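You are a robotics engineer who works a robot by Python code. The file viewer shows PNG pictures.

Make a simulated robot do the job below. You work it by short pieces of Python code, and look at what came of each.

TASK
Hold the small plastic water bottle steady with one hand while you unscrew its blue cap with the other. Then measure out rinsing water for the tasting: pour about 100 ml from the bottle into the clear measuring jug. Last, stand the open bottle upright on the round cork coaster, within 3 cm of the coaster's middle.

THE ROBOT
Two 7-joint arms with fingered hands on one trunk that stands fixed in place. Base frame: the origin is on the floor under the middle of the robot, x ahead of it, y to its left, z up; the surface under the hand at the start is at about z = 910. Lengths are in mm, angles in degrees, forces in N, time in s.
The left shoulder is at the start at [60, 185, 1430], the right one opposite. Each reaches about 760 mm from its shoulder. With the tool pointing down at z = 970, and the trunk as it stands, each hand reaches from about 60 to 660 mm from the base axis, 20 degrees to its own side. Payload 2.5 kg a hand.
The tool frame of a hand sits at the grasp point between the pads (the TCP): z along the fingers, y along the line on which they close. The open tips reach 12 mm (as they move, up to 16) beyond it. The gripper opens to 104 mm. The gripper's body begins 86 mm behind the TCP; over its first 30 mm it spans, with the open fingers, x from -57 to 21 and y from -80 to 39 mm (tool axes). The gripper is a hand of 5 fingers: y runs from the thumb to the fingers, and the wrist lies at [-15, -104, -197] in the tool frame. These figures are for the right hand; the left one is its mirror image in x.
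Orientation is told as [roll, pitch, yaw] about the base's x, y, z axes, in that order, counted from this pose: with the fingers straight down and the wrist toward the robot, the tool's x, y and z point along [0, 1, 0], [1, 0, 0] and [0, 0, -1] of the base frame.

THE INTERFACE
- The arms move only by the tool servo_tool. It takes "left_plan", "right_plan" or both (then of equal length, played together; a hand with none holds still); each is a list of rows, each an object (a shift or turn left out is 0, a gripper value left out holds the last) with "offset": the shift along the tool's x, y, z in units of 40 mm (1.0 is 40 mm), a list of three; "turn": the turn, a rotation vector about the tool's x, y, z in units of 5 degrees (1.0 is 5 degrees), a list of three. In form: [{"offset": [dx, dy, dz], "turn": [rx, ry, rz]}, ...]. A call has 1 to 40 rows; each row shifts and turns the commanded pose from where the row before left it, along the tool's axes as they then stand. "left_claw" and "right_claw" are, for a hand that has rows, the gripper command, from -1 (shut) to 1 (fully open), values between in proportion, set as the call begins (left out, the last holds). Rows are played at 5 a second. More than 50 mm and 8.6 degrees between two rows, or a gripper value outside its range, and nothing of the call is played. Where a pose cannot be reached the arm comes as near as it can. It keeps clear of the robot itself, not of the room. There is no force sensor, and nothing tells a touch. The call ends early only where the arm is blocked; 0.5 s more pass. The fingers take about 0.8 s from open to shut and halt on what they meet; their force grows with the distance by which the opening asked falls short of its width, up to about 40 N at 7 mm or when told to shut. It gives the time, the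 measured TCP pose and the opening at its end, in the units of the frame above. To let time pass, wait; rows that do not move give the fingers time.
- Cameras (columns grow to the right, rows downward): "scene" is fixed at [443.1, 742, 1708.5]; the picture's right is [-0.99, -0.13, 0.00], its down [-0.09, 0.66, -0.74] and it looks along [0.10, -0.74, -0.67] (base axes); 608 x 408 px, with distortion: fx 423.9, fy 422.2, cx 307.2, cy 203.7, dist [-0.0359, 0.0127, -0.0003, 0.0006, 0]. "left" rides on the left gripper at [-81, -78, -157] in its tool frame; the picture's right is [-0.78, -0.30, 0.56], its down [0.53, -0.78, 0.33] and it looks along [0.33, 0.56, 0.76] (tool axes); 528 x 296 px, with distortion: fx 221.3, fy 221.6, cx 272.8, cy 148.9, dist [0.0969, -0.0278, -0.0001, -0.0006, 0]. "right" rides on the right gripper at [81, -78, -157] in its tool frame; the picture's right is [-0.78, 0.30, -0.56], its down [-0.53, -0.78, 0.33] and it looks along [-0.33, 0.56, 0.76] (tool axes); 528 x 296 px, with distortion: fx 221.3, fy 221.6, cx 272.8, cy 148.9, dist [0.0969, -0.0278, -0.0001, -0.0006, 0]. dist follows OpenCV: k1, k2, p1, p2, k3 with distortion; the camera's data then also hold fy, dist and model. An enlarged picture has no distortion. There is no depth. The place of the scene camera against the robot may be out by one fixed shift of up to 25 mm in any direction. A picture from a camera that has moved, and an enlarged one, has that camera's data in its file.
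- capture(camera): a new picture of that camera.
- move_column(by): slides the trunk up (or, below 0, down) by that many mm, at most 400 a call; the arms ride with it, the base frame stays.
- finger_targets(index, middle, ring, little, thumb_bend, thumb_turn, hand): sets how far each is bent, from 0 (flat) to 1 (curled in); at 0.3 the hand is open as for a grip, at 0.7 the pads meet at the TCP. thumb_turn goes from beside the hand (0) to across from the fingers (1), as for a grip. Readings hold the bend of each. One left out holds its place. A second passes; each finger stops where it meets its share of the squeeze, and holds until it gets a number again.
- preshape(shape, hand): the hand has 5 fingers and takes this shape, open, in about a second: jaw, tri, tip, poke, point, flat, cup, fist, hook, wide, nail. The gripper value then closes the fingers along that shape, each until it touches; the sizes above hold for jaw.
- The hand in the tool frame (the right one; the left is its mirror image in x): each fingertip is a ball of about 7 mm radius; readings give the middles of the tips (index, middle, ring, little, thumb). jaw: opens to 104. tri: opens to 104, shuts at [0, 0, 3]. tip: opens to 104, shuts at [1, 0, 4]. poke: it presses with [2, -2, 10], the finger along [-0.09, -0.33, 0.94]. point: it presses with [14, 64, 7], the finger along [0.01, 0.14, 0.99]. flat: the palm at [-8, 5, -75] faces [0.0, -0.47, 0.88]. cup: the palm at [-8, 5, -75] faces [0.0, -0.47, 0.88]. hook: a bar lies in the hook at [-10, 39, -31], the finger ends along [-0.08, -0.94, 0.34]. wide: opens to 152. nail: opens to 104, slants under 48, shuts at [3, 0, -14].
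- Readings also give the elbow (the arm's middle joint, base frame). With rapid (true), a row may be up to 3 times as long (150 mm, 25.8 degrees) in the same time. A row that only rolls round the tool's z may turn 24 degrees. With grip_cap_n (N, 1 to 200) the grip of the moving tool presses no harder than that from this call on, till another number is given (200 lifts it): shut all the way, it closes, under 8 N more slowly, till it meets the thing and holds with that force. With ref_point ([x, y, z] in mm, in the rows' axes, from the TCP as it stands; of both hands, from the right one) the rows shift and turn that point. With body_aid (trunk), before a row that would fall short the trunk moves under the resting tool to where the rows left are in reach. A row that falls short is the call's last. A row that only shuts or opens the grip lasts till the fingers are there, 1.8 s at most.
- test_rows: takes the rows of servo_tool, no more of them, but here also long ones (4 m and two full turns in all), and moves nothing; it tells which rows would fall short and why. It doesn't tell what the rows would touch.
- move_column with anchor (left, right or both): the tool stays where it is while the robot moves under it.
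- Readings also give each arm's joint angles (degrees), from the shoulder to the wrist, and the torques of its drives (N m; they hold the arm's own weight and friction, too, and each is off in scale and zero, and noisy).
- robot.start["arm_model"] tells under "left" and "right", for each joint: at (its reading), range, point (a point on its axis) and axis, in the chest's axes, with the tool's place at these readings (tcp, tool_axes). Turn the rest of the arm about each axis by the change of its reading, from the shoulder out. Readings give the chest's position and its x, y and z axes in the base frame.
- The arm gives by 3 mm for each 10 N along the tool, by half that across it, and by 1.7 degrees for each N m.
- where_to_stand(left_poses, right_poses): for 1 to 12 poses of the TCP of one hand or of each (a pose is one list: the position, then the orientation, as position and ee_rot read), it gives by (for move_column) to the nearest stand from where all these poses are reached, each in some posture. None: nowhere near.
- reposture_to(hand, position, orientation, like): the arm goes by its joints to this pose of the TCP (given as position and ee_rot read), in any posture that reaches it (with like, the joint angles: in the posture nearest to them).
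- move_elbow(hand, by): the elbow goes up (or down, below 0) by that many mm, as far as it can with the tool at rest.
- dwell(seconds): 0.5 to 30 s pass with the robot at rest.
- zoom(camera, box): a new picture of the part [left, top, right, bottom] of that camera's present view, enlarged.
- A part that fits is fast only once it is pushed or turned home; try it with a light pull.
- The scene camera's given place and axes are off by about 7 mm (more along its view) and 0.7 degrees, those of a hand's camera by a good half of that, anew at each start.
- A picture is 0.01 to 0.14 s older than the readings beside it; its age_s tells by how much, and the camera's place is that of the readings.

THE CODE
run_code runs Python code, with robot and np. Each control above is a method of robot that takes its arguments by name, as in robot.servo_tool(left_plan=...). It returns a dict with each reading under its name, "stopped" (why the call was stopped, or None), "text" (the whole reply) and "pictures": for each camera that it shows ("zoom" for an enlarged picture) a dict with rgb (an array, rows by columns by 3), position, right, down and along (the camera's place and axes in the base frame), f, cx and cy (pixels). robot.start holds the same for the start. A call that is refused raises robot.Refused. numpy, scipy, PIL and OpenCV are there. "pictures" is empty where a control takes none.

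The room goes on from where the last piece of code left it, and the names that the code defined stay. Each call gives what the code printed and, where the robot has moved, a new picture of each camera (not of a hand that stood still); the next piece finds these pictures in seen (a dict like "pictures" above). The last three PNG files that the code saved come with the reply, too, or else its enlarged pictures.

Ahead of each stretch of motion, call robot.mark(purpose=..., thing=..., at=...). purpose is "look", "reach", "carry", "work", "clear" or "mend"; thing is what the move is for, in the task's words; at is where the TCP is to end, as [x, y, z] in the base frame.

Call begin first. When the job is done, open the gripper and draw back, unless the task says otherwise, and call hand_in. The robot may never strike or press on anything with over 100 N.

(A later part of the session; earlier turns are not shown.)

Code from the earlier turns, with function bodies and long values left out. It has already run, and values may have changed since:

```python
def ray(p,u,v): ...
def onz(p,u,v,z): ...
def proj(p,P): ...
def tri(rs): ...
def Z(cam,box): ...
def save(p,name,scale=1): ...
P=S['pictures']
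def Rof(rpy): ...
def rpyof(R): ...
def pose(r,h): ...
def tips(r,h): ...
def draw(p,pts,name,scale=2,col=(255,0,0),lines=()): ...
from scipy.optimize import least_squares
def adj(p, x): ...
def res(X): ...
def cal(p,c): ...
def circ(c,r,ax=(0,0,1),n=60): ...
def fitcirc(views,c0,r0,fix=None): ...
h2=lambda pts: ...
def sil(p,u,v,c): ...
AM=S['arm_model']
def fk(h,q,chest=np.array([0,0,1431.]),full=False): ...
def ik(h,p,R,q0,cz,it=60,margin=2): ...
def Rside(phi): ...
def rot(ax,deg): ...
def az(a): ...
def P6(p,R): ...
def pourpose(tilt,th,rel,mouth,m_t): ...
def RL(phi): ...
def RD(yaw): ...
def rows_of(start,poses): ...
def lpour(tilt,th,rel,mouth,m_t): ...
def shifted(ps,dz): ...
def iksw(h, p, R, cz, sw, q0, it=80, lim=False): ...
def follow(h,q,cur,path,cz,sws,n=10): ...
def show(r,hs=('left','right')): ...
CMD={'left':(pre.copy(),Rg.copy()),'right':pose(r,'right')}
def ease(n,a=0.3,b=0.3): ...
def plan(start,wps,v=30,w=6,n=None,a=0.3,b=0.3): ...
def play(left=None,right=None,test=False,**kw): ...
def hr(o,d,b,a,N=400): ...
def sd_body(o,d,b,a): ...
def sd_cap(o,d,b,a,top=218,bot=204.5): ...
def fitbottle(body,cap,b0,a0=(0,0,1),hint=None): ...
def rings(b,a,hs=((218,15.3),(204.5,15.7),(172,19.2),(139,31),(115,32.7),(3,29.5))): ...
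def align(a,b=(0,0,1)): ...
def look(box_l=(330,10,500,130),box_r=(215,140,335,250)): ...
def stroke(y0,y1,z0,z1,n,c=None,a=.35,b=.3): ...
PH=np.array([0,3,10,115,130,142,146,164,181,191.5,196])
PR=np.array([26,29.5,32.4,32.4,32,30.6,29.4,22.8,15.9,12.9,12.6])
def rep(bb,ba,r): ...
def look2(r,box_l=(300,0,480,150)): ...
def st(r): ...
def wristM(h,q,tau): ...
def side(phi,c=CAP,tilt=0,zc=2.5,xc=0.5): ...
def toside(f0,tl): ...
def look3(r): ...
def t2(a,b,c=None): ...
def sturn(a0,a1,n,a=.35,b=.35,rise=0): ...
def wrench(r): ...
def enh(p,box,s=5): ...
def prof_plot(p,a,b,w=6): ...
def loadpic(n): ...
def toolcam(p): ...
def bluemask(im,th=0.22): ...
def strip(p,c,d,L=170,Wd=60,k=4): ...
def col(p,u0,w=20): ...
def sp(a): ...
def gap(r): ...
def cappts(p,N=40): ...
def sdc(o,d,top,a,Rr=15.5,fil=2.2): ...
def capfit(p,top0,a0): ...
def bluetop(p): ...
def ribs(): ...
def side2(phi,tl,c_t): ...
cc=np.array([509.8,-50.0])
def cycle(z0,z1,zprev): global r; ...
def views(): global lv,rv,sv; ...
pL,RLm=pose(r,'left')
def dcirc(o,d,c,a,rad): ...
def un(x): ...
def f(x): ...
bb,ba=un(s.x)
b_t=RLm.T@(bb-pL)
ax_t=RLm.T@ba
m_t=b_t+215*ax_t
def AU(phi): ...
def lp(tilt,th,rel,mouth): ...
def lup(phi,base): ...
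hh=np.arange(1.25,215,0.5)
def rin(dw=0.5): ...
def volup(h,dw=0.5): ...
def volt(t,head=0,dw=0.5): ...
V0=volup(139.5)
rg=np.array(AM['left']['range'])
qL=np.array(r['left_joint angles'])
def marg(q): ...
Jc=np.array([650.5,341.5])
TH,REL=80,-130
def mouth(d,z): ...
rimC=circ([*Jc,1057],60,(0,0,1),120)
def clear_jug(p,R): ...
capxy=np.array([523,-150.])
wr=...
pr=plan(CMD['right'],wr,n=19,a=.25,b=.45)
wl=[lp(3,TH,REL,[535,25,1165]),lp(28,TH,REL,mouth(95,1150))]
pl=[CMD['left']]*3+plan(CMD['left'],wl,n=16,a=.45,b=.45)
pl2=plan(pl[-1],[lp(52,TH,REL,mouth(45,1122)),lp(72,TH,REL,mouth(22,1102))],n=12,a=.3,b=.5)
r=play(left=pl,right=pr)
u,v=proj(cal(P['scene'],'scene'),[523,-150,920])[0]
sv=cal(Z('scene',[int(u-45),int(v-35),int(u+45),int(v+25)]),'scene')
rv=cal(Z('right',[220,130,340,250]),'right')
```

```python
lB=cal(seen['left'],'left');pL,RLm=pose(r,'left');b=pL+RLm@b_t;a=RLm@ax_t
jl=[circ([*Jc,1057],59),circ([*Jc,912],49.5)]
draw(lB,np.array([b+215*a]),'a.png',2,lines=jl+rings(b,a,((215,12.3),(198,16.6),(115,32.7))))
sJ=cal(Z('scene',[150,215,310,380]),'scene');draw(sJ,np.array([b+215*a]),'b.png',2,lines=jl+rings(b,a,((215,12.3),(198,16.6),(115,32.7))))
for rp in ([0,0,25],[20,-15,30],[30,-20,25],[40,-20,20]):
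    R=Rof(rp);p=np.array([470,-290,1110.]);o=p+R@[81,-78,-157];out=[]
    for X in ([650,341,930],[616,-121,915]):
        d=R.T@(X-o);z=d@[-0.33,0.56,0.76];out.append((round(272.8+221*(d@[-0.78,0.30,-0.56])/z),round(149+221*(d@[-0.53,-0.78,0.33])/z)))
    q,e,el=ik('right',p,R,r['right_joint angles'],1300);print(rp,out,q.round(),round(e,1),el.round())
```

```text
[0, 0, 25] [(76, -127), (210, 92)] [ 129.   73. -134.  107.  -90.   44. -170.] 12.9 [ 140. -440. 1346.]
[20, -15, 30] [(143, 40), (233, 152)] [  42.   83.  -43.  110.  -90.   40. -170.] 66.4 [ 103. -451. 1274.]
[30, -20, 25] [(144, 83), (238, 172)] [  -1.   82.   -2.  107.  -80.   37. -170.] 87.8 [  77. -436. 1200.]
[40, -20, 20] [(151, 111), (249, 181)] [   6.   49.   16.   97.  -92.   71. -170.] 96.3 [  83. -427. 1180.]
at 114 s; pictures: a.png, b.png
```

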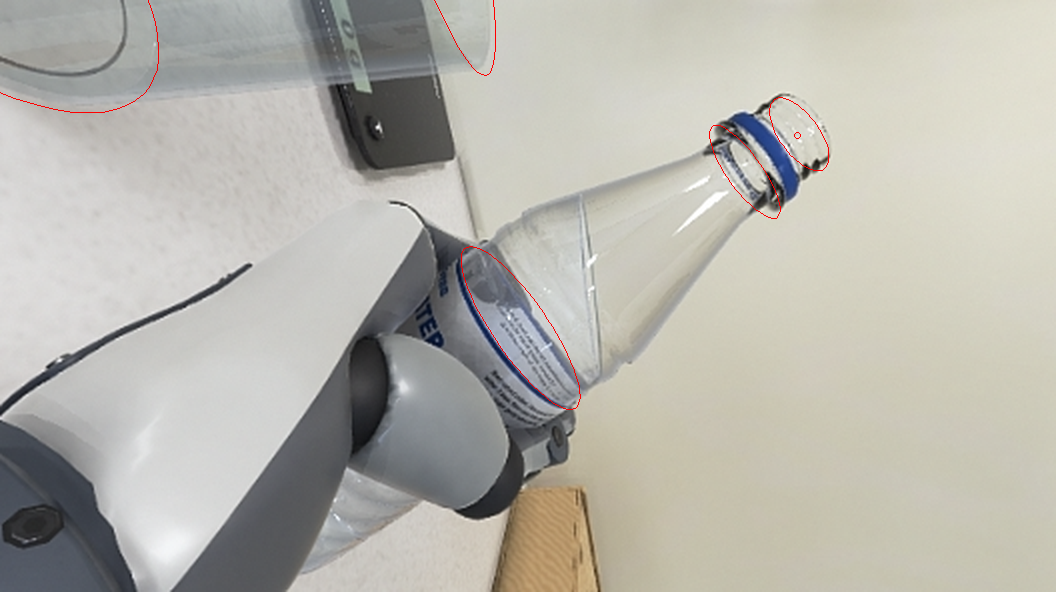

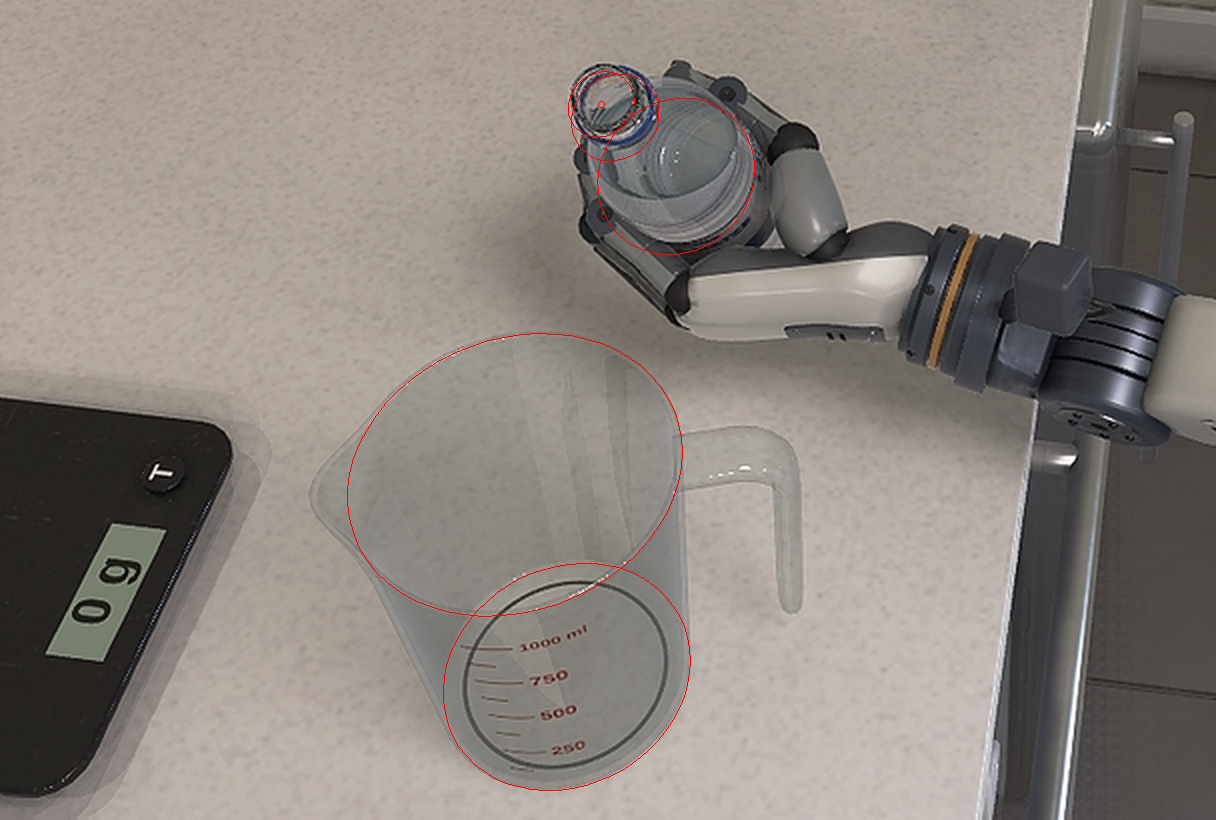

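```python
p1=np.r_[capxy,921.0]
wr=[(np.r_[capxy,960],RD(25)),(np.array([510,-210,1050.]),Rof([3,-6,12])),(np.array([490,-300,1100.]),Rof([8,-15,0]))]
pr=[(p1,RD(25)),(p1,RD(25)),(p1,RD(25))]+plan((p1,RD(25)),wr,n=10,a=.4,b=.35)
t=play(right=pr,test=True)
if 'every row' in t:
    robot.mark(purpose='clear',thing='blue cap',at=[490,-300,1100])
    r=play(right=pr,right_claw=-0.1)
    u,v=proj(cal(P['scene'],'scene'),[523,-150,920])[0];sv=cal(Z('scene',[int(u-60),int(v-45),int(u+40),int(v+25)]),'scene');save(sv,'a.png',2)
```

```text
13 rows: every row is in reach
right fingertips at the last pose, as now bent (base frame): [[507.0, -292.0, 1102.0], [505.0, -309.0, 1100.0], [469.0, -334.0, 1158.0], [467.0, -347.0, 1161.0], [471.0, -301.0, 1092.0]]
right err [-1.   0.4  0.2] [-0.   0.1  0.2]
t 116.8 stopped None chest [0.4, -0.8, 1303.0]
right [489.0, -299.6, 1100.2] [8.0, -14.9, 0.2] w 47.8 q [90.0, 84.7, -99.2, 113.7, -123.6, 34.8, -131.7] el [103.2, -450.0, 1299.1]
at 117 s; pictures: scene, right, a.png
```

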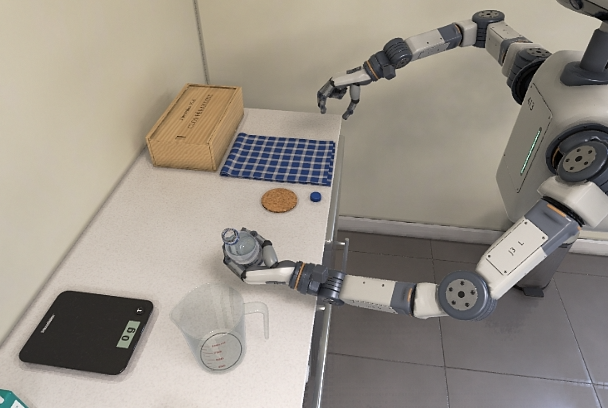

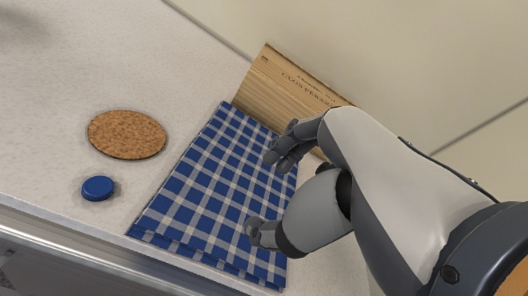

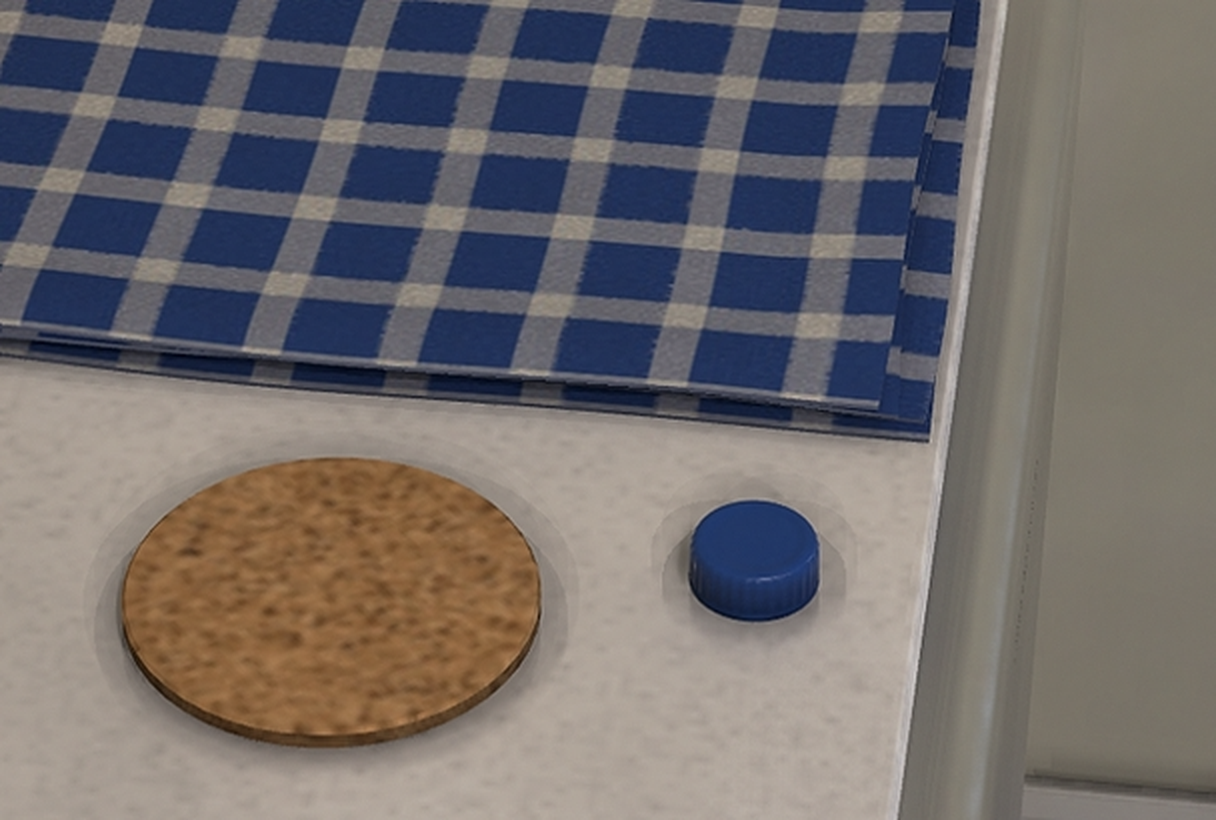

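```python
pl2=plan(CMD['left'],[lp(52,TH,REL,mouth(45,1128)),lp(73,TH,REL,mouth(22,1108))],n=13,a=.3,b=.6)
print([clear_jug(*x)[0] for x in pl2])
robot.mark(purpose='work',thing='water bottle, pour into the measuring jug',at=list(map(float,pl2[-1][0].round())))
r=play(left=pl2)
def tiltof(r):
    pL,Rm=pose(r,'left');a=Rm@ax_t;return np.degrees(np.arccos(a[2])).round(2),(pL+Rm@m_t).round(1)
print(tiltof(r))
def pviews():
    global lB,sJ,sM2
    lB=cal(robot.capture(camera='left')['pictures']['left'],'left');save(lB,'a.png',2)
    sJ=cal(Z('scene',[150,225,290,380]),'scene');save(sJ,'b.png',2)
    sM2=cal(Z('scene',[190,320,258,378]),'scene');save(sM2,'c.png',2)
pviews()
```

```text
[np.float64(45.2), np.float64(41.8), np.float64(36.9), np.float64(31.6), np.float64(26.7), np.float64(22.6), np.float64(19.3), np.float64(17.1), np.float64(15.8), np.float64(15.1), np.float64(14.8), np.float64(14.8), np.float64(14.8)]
left err [ 0.5  0.8 -0.2] [-0.1 -0.2  0.1]
t 119.7 stopped None chest [0.9, 0.5, 1300.8]
left [655.7, 196.4, 1101.0] [-156.4, 44.9, 15.5] w 28.6 q [32.7, 28.1, -45.2, 69.2, 98.3, 26.6, 108.2] el [204.1, 298.7, 1104.4]
(np.float64(73.09), array([ 647. ,  320.6, 1107.5]))
at 120 s; pictures: scene, left, a.png, b.png, c.png
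```

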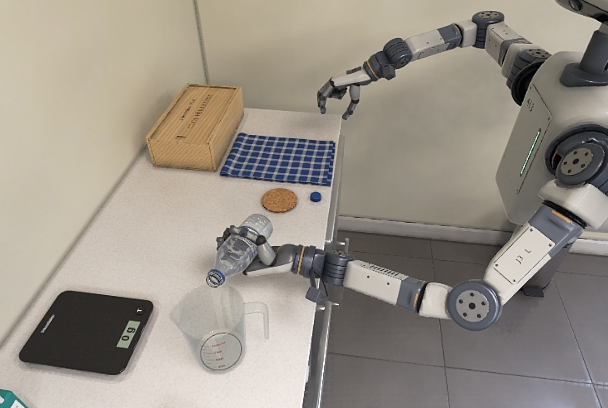

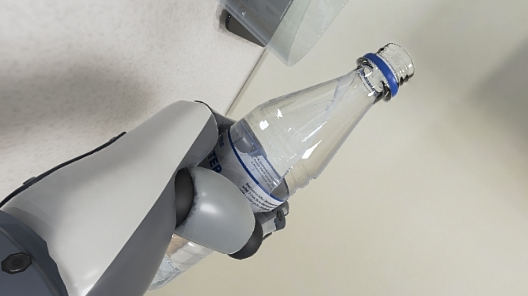

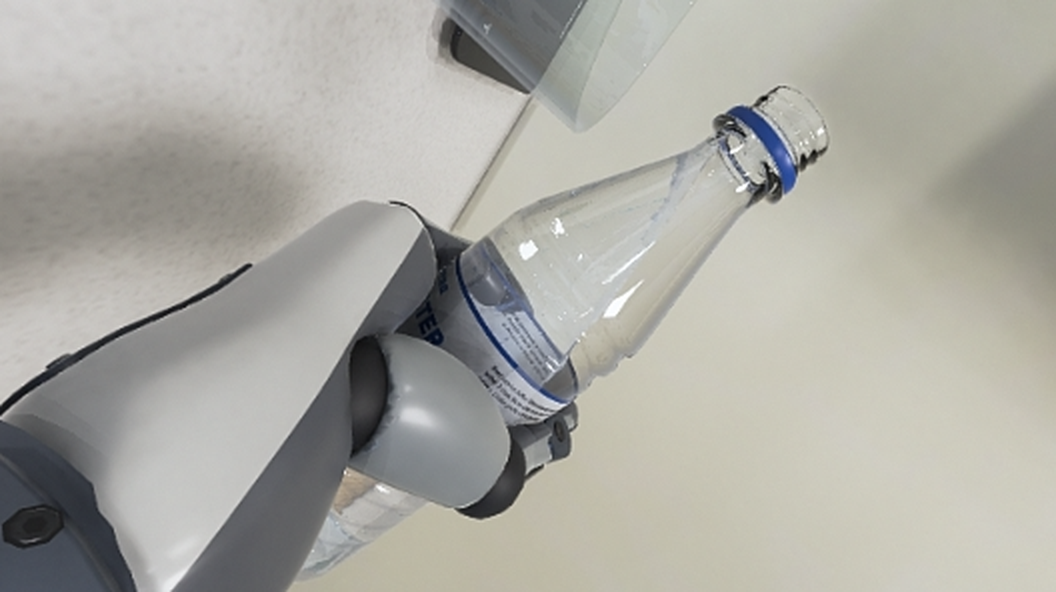

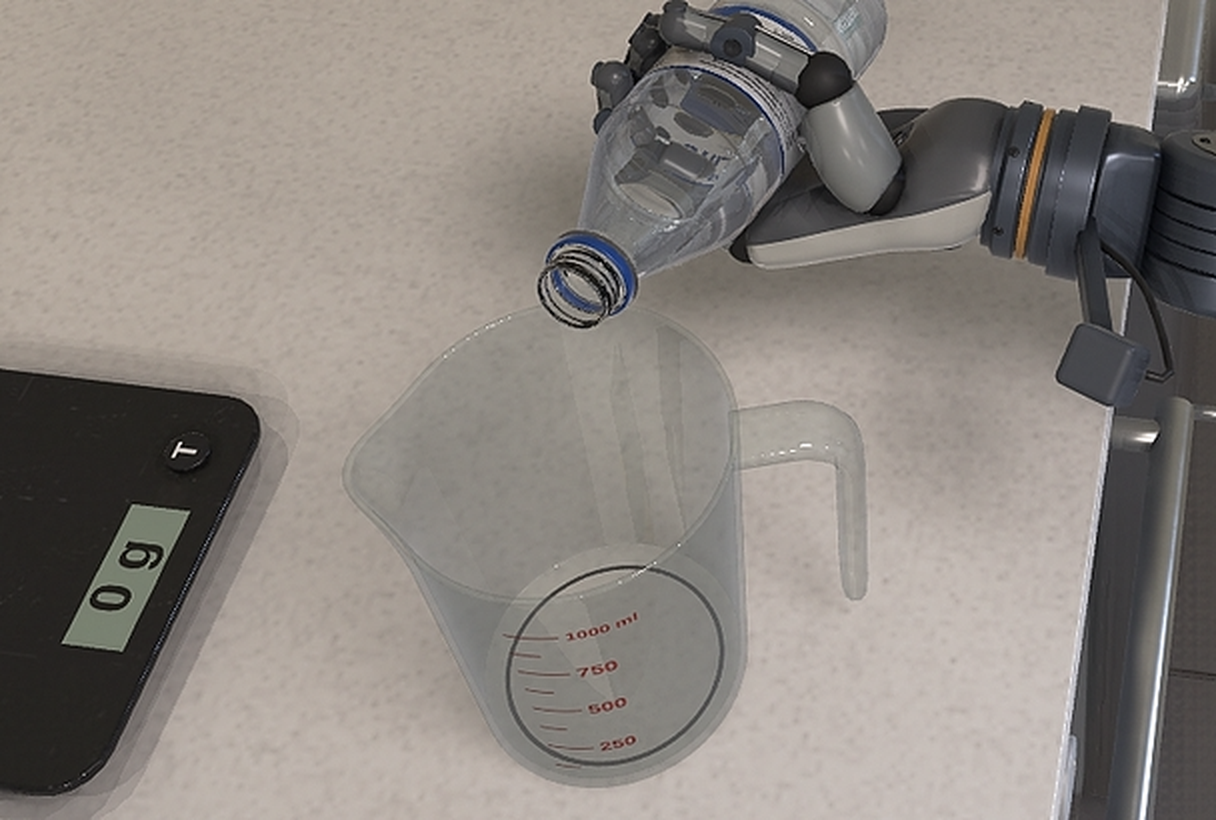

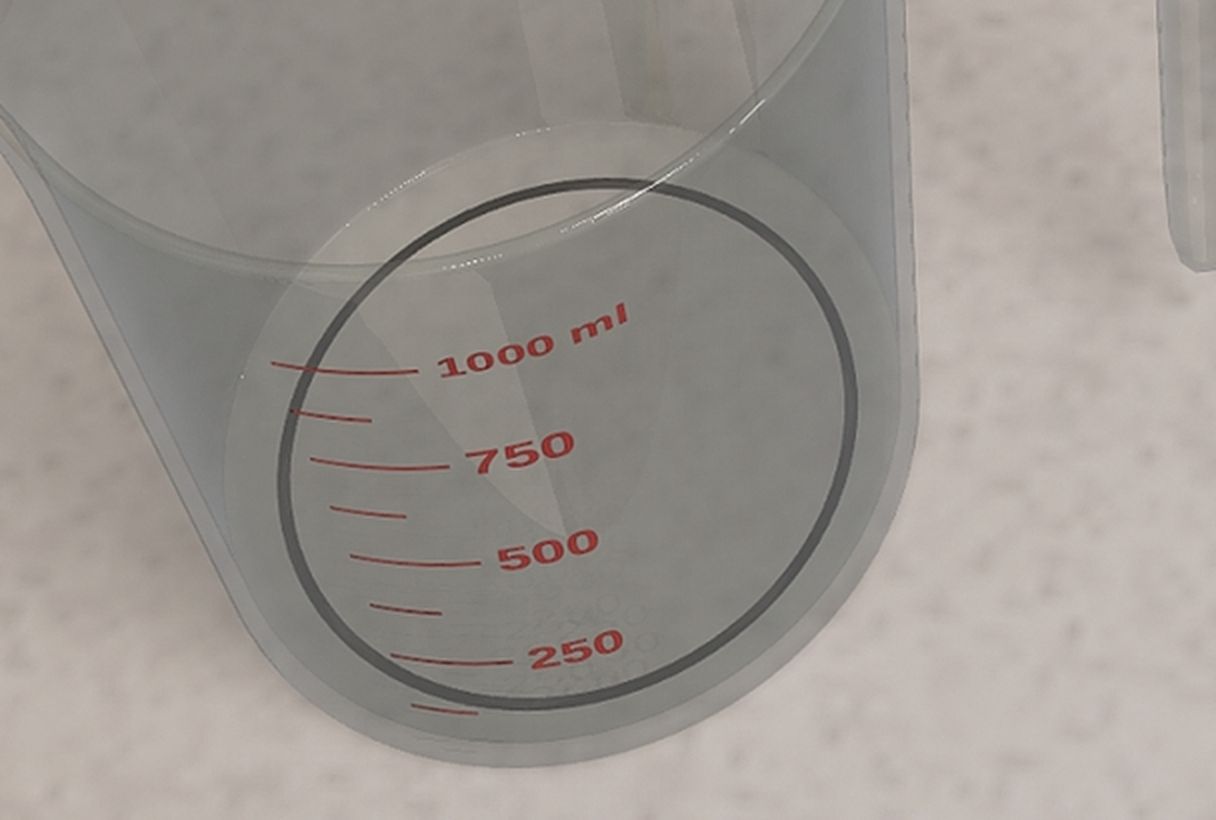

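```python
pL,RLm=pose(r,'left');b0=pL+RLm@b_t;a0=RLm@ax_t
lz=cal(Z('left',[250,30,430,210]),'left');sz=cal(Z('scene',[195,205,285,295]),'scene')
def surf(b,a,V):
    t=np.arccos(a[2]);R_=rin()
    def vol(zl):
        u=np.clip((zl-hh*np.cos(t))/np.sin(t)/R_,-1,1);return (R_**2*(np.pi/2+np.arcsin(u)+u*np.sqrt(1-u*u))).sum()*0.5/1000
    from scipy.optimize import brentq
    zl=brentq(lambda z:vol(z)-V,-40,260);up=np.array([0,0,1.])-a*a[2];up/=np.linalg.norm(up);sd=np.cross(a,up)
    w=(zl-hh*np.cos(t))/np.sin(t);ok=np.abs(w)<R_;s_=np.sqrt(R_[ok]**2-w[ok]**2);c_=b+np.outer(hh[ok],a)+np.outer(w[ok],up)
    print('lip above surface',round(215*np.cos(t)-10.8*np.sin(t)-zl,1))
    return np.vstack([c_+np.outer(s_,sd),(c_-np.outer(s_,sd))[::-1]])
L=rings(b0,a0,((215,12.3),(198,16.6),(115,32.7),(3,29.5)))+[surf(b0,a0,V0)]
draw(lz,[],'a.png',2,lines=L);draw(sz,[],'b.png',2,lines=L);save(lz,'c.png',2)
```

```text
lip above surface 5.4
at 120 s; pictures: a.png, b.png, c.png
```

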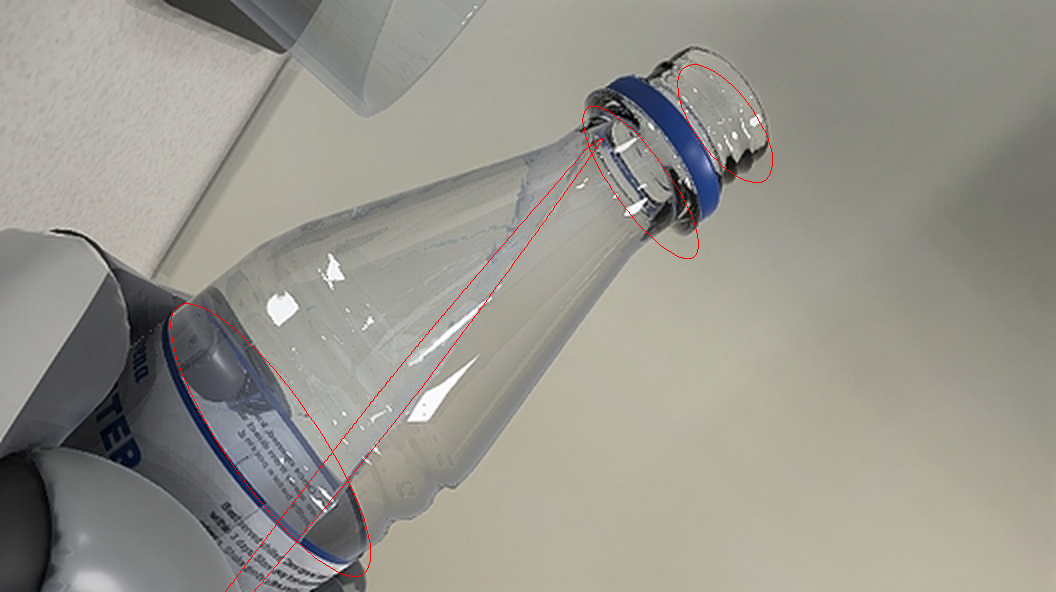

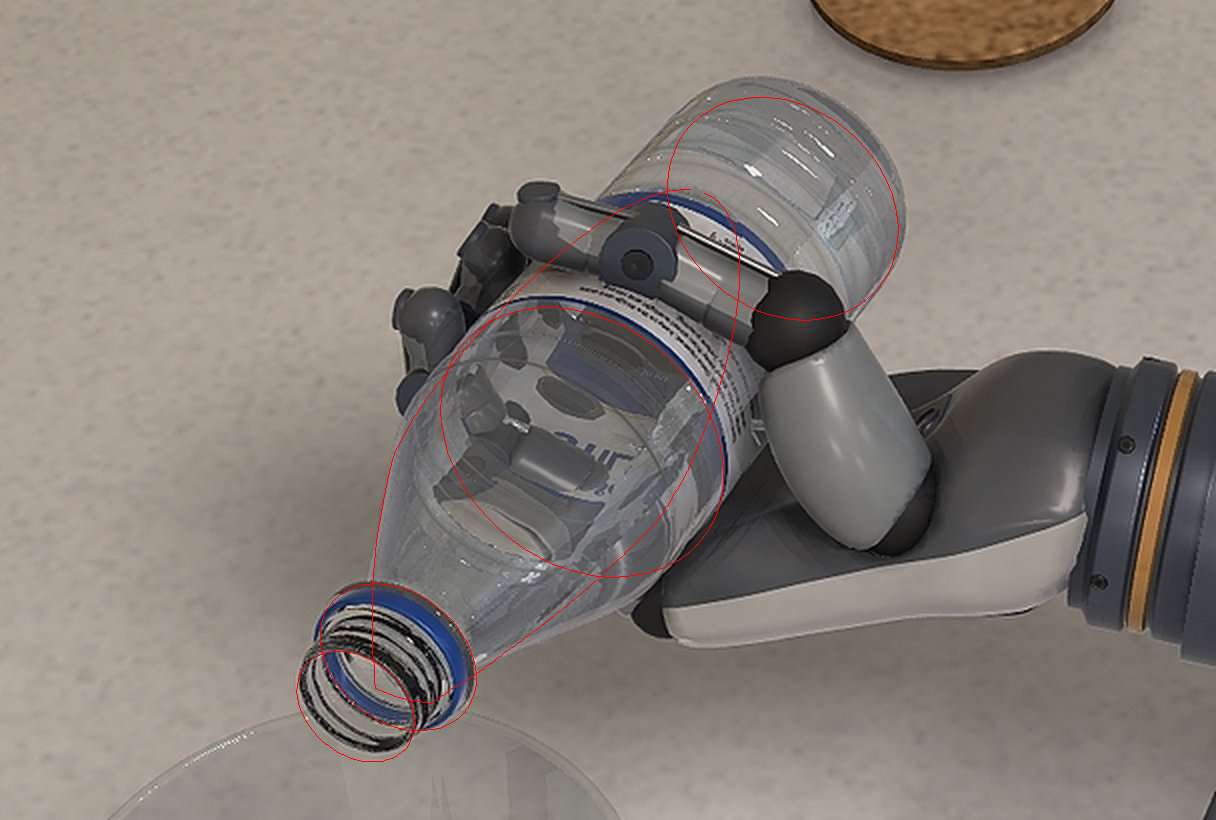

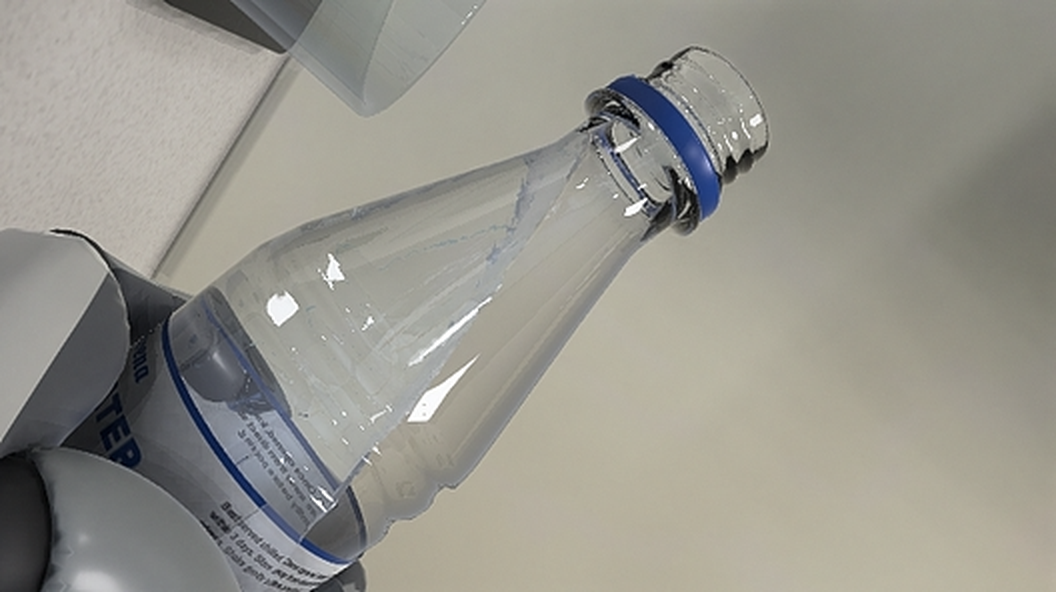

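```python
sE=sM2
def tiltto(t,z,n,hold=0,a=.3,b=.5):
    global r
    ps=plan(CMD['left'],[lp(t,TH,REL,mouth(22,z))],n=n,a=a,b=b);ps+=[ps[-1]]*hold
    robot.mark(purpose='work',thing='water bottle, pour into the measuring jug',at=list(map(float,ps[-1][0].round())))
    r=play(left=ps);print(tiltof(r))
tiltto(78.5,1105,8,3)
pviews()
```

```text
left err [-0.4  1.1 -0.5] [-0.1  0.3  0.1]
t 122.4 stopped None chest [0.9, 0.5, 1300.8]
left [654.7, 196.6, 1109.3] [-163.5, 47.5, 10.4] w 28.6 q [31.6, 27.8, -42.5, 72.9, 106.7, 25.4, 103.1] el [201.7, 298.6, 1100.0]
(np.float64(78.62), array([ 645.9,  320.9, 1104.4]))
at 125 s; pictures: scene, left, a.png, b.png, c.png
```

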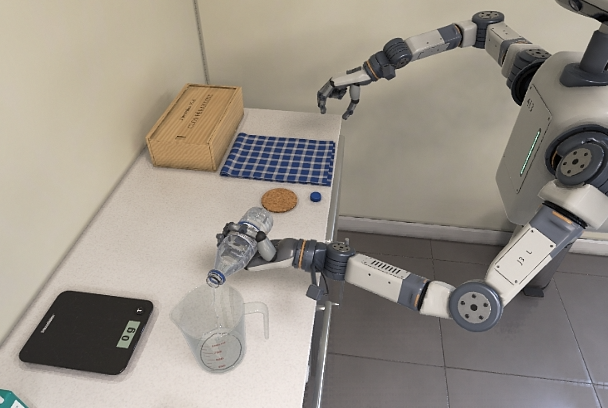

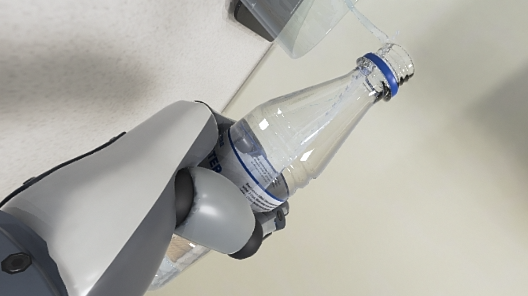

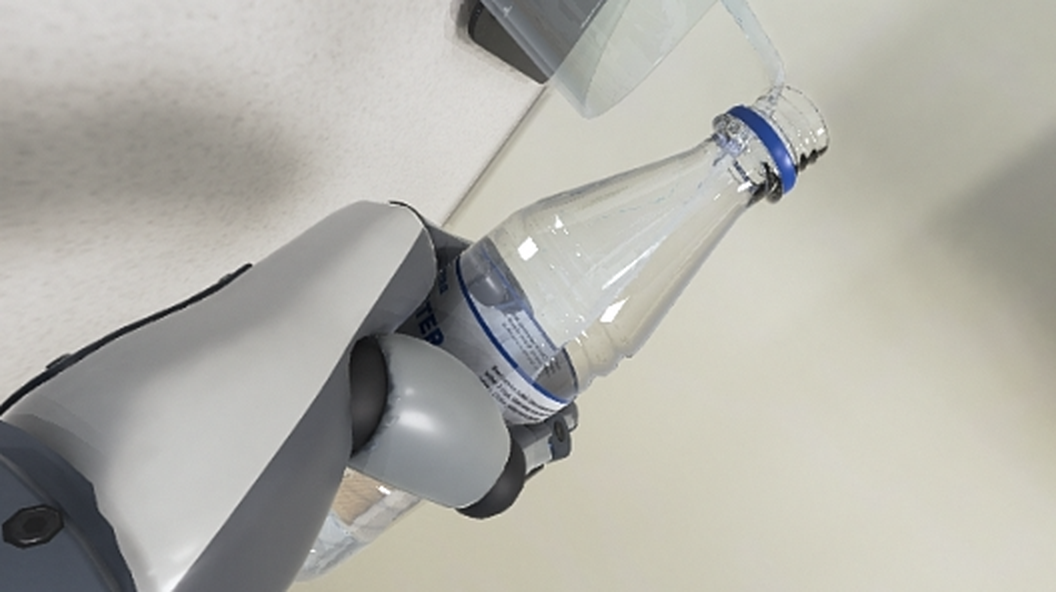

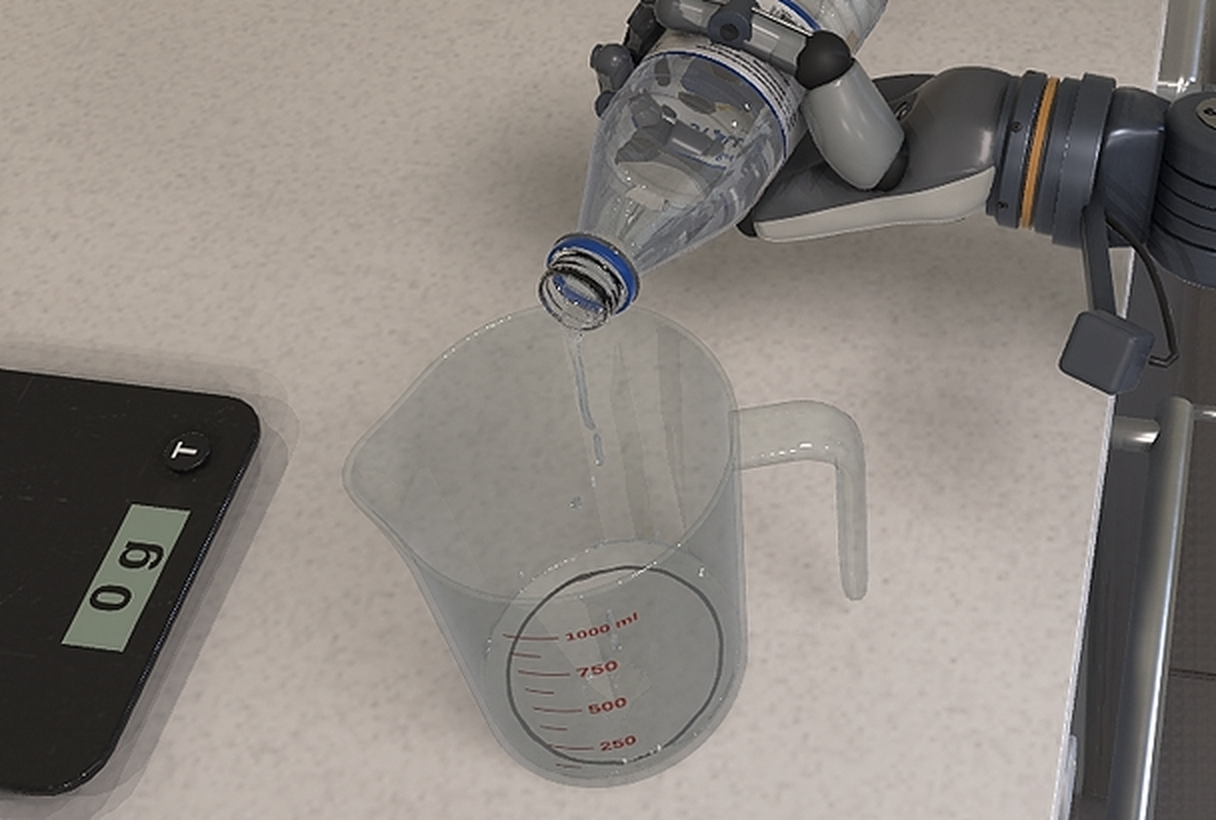

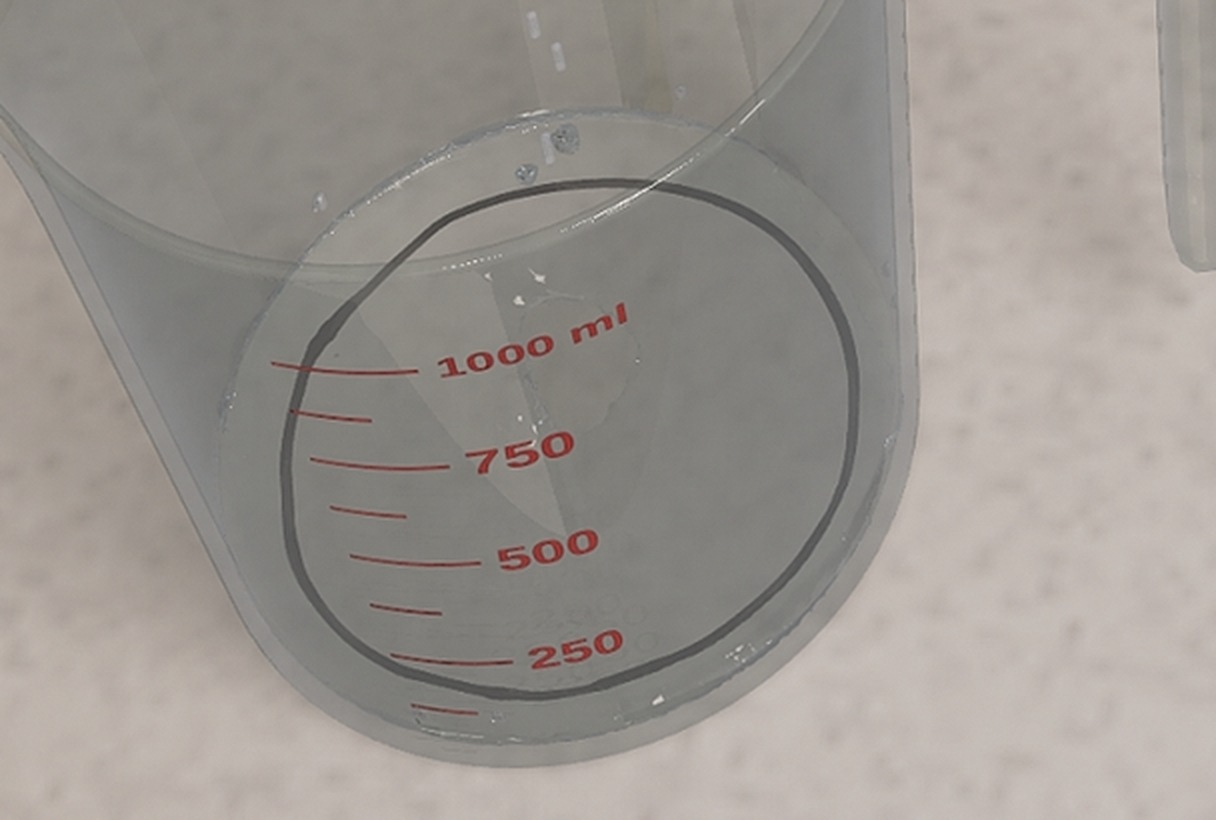

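```python
sN=cal(Z('scene',[190,320,258,378]),'scene')
# empty inner bottom edge
ed=h2([(590,120),(530,130),(420,172),(370,207),(243,377),(225,470),(750,147),(850,240),(897,380),(880,500),(520,742),(620,728)])
s=least_squares(lambda x:[dcirc(*ray(sE,*q),np.r_[x[:2],912.5],[0,0,1],x[2]) for q in ed],[650.5,341.5,48.5],diff_step=1e-5,loss='soft_l1');print(s.x,s.fun.round(1))
JB=s.x
def rout(z): return 51.3+(59.5-51.3)*(z-910)/147
def oncone(p,q,dr=0,near=True):
    o,d=ray(p,*q);ts=np.linspace(700,1100,8001);X=o+np.outer(ts,d);f=np.linalg.norm(X[:,:2]-Jc,axis=1)-rout(X[:,2])-dr
    i=np.where(np.diff(np.sign(f))!=0)[0];return X[i[0] if near else i[-1]]
for ml,q in ((125,(477,713)),(250,(511,662)),(375,(441,613)),(500,(480,563)),(625,(405,516)),(750,(449,467)),(875,(371,421)),(1000,(417,371))): print(ml,oncone(sE,h2([q])[0]).round(1))
draw(sN,[],'a.png',2,lines=[circ([*JB[:2],z],rout(z)-1.8,n=120) for z in (912.5,925.5)]);save(sN,'b.png',2)
save(cal(robot.capture(camera='left')['pictures']['left'],'left'),'c.png',2)
```

```text
[652.16113743 339.30921432  48.04185622] [0.3 0.1 0.1 0.2 0.2 0.1 0.6 0.7 0.5 0.3 0.2 0.2]
125 [645.5 394.  935. ]
250 [638.7 393.8 950.7]
375 [645.5 395.7 965.9]
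500 [638.3 395.4 980.5]
625 [645.6 397.3 994.3]
750 [ 638.   396.9 1007.8]
875 [ 645.5  398.8 1020.8]
1000 [ 637.8  398.3 1033.9]
at 129 s; pictures: a.png, b.png, c.png
```

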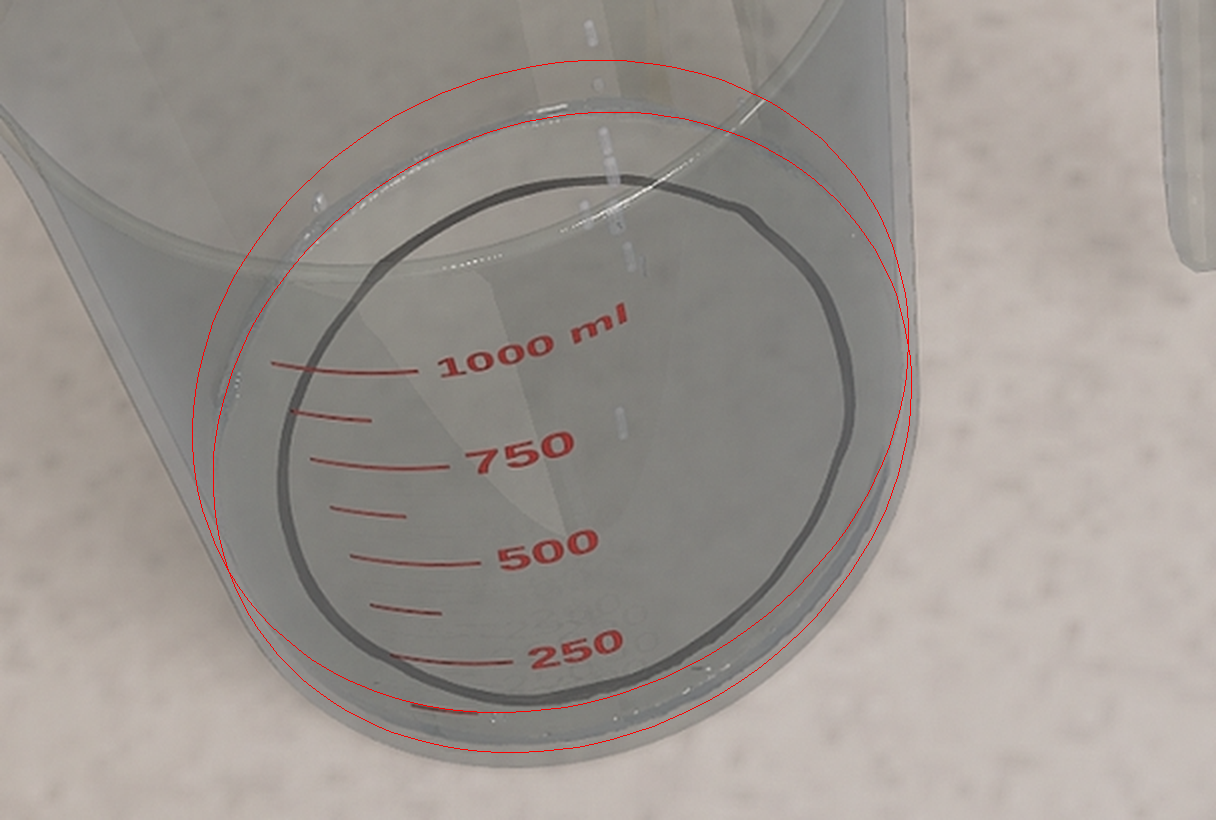

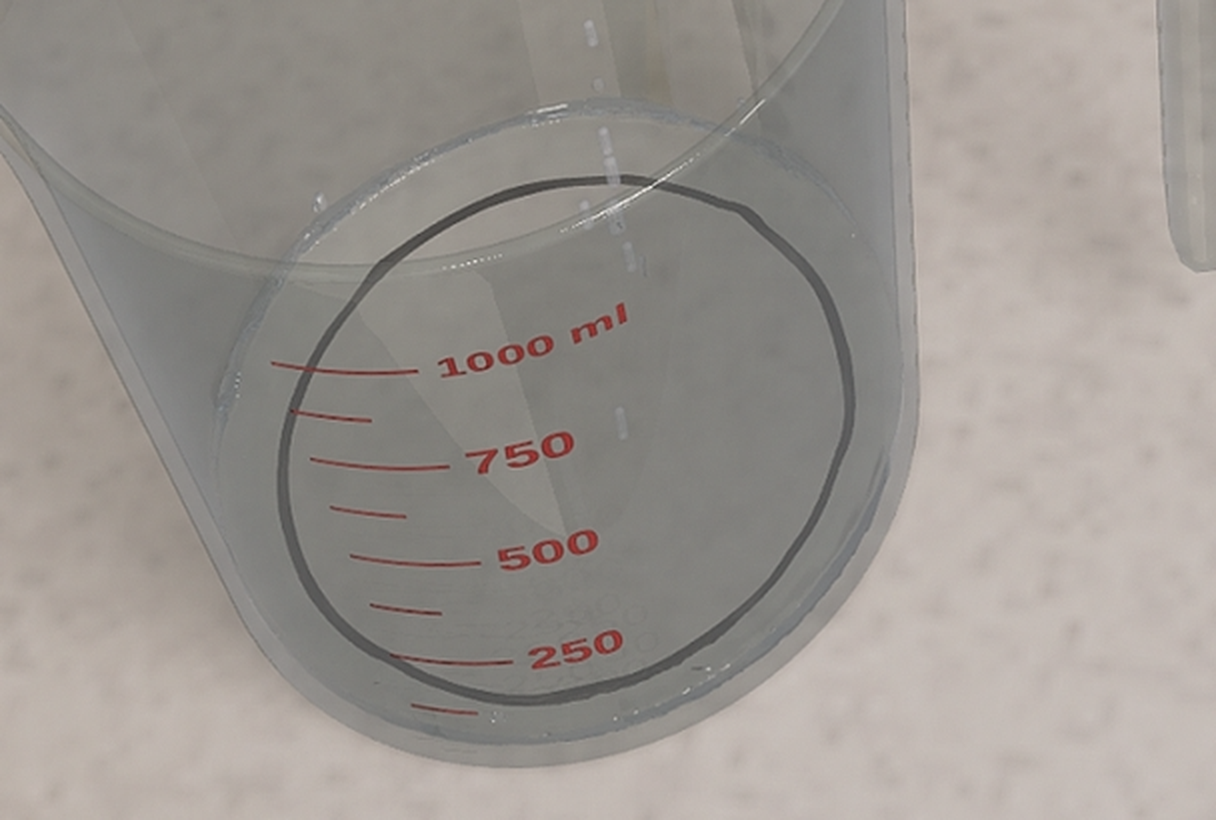

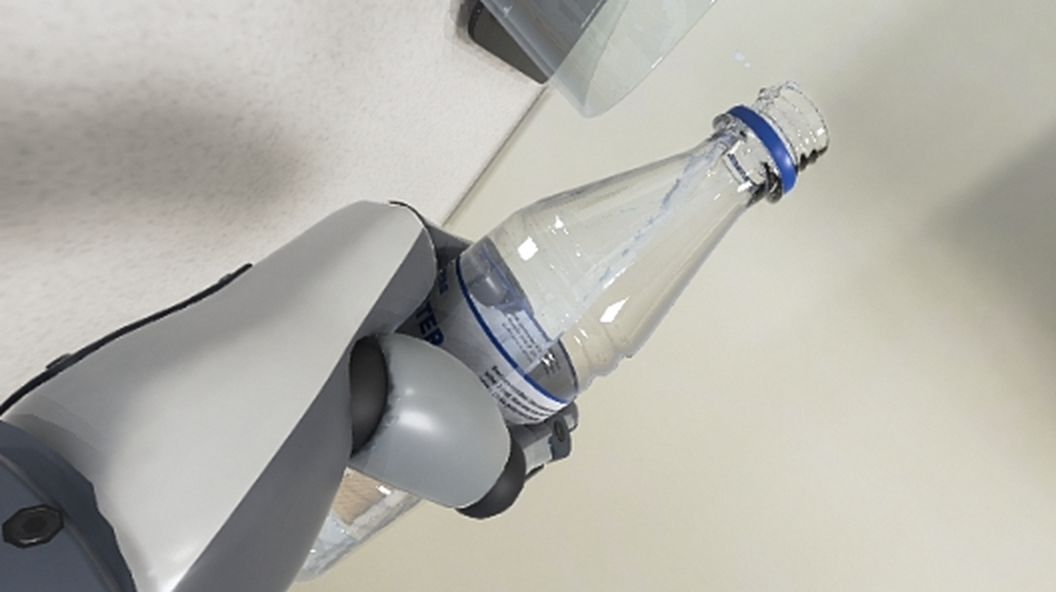

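```python
def lev(ml): 
    z=917+ml*1000/(np.pi*(48.0+0.028*ml/7.3)**2);return circ([*Jc,z],48+0.056*(z-917),n=120)
Ls=[lev(m) for m in (50,100,125)]
tiltto(81.6,1104,5,8)
sN=cal(Z('scene',[190,320,258,378]),'scene')
lB=cal(robot.capture(camera='left')['pictures']['left'],'left')
draw(sN,[],'a.png',2,lines=Ls);save(sN,'b.png',2);save(lB,'c.png',2)
```

```text
left err [ 0.5  1.  -0.9] [0.2 0.1 0.1]
t 132.4 stopped None chest [0.2, 0.5, 1300.0]
left [655.7, 196.9, 1114.4] [-167.5, 48.3, 7.4] w 28.6 q [32.2, 28.3, -43.0, 74.0, 110.6, 25.8, 102.6] el [205.7, 299.6, 1103.3]
(np.float64(81.42), array([ 647. ,  320.8, 1103.5]))
at 133 s; pictures: scene, left, a.png, b.png, c.png
```

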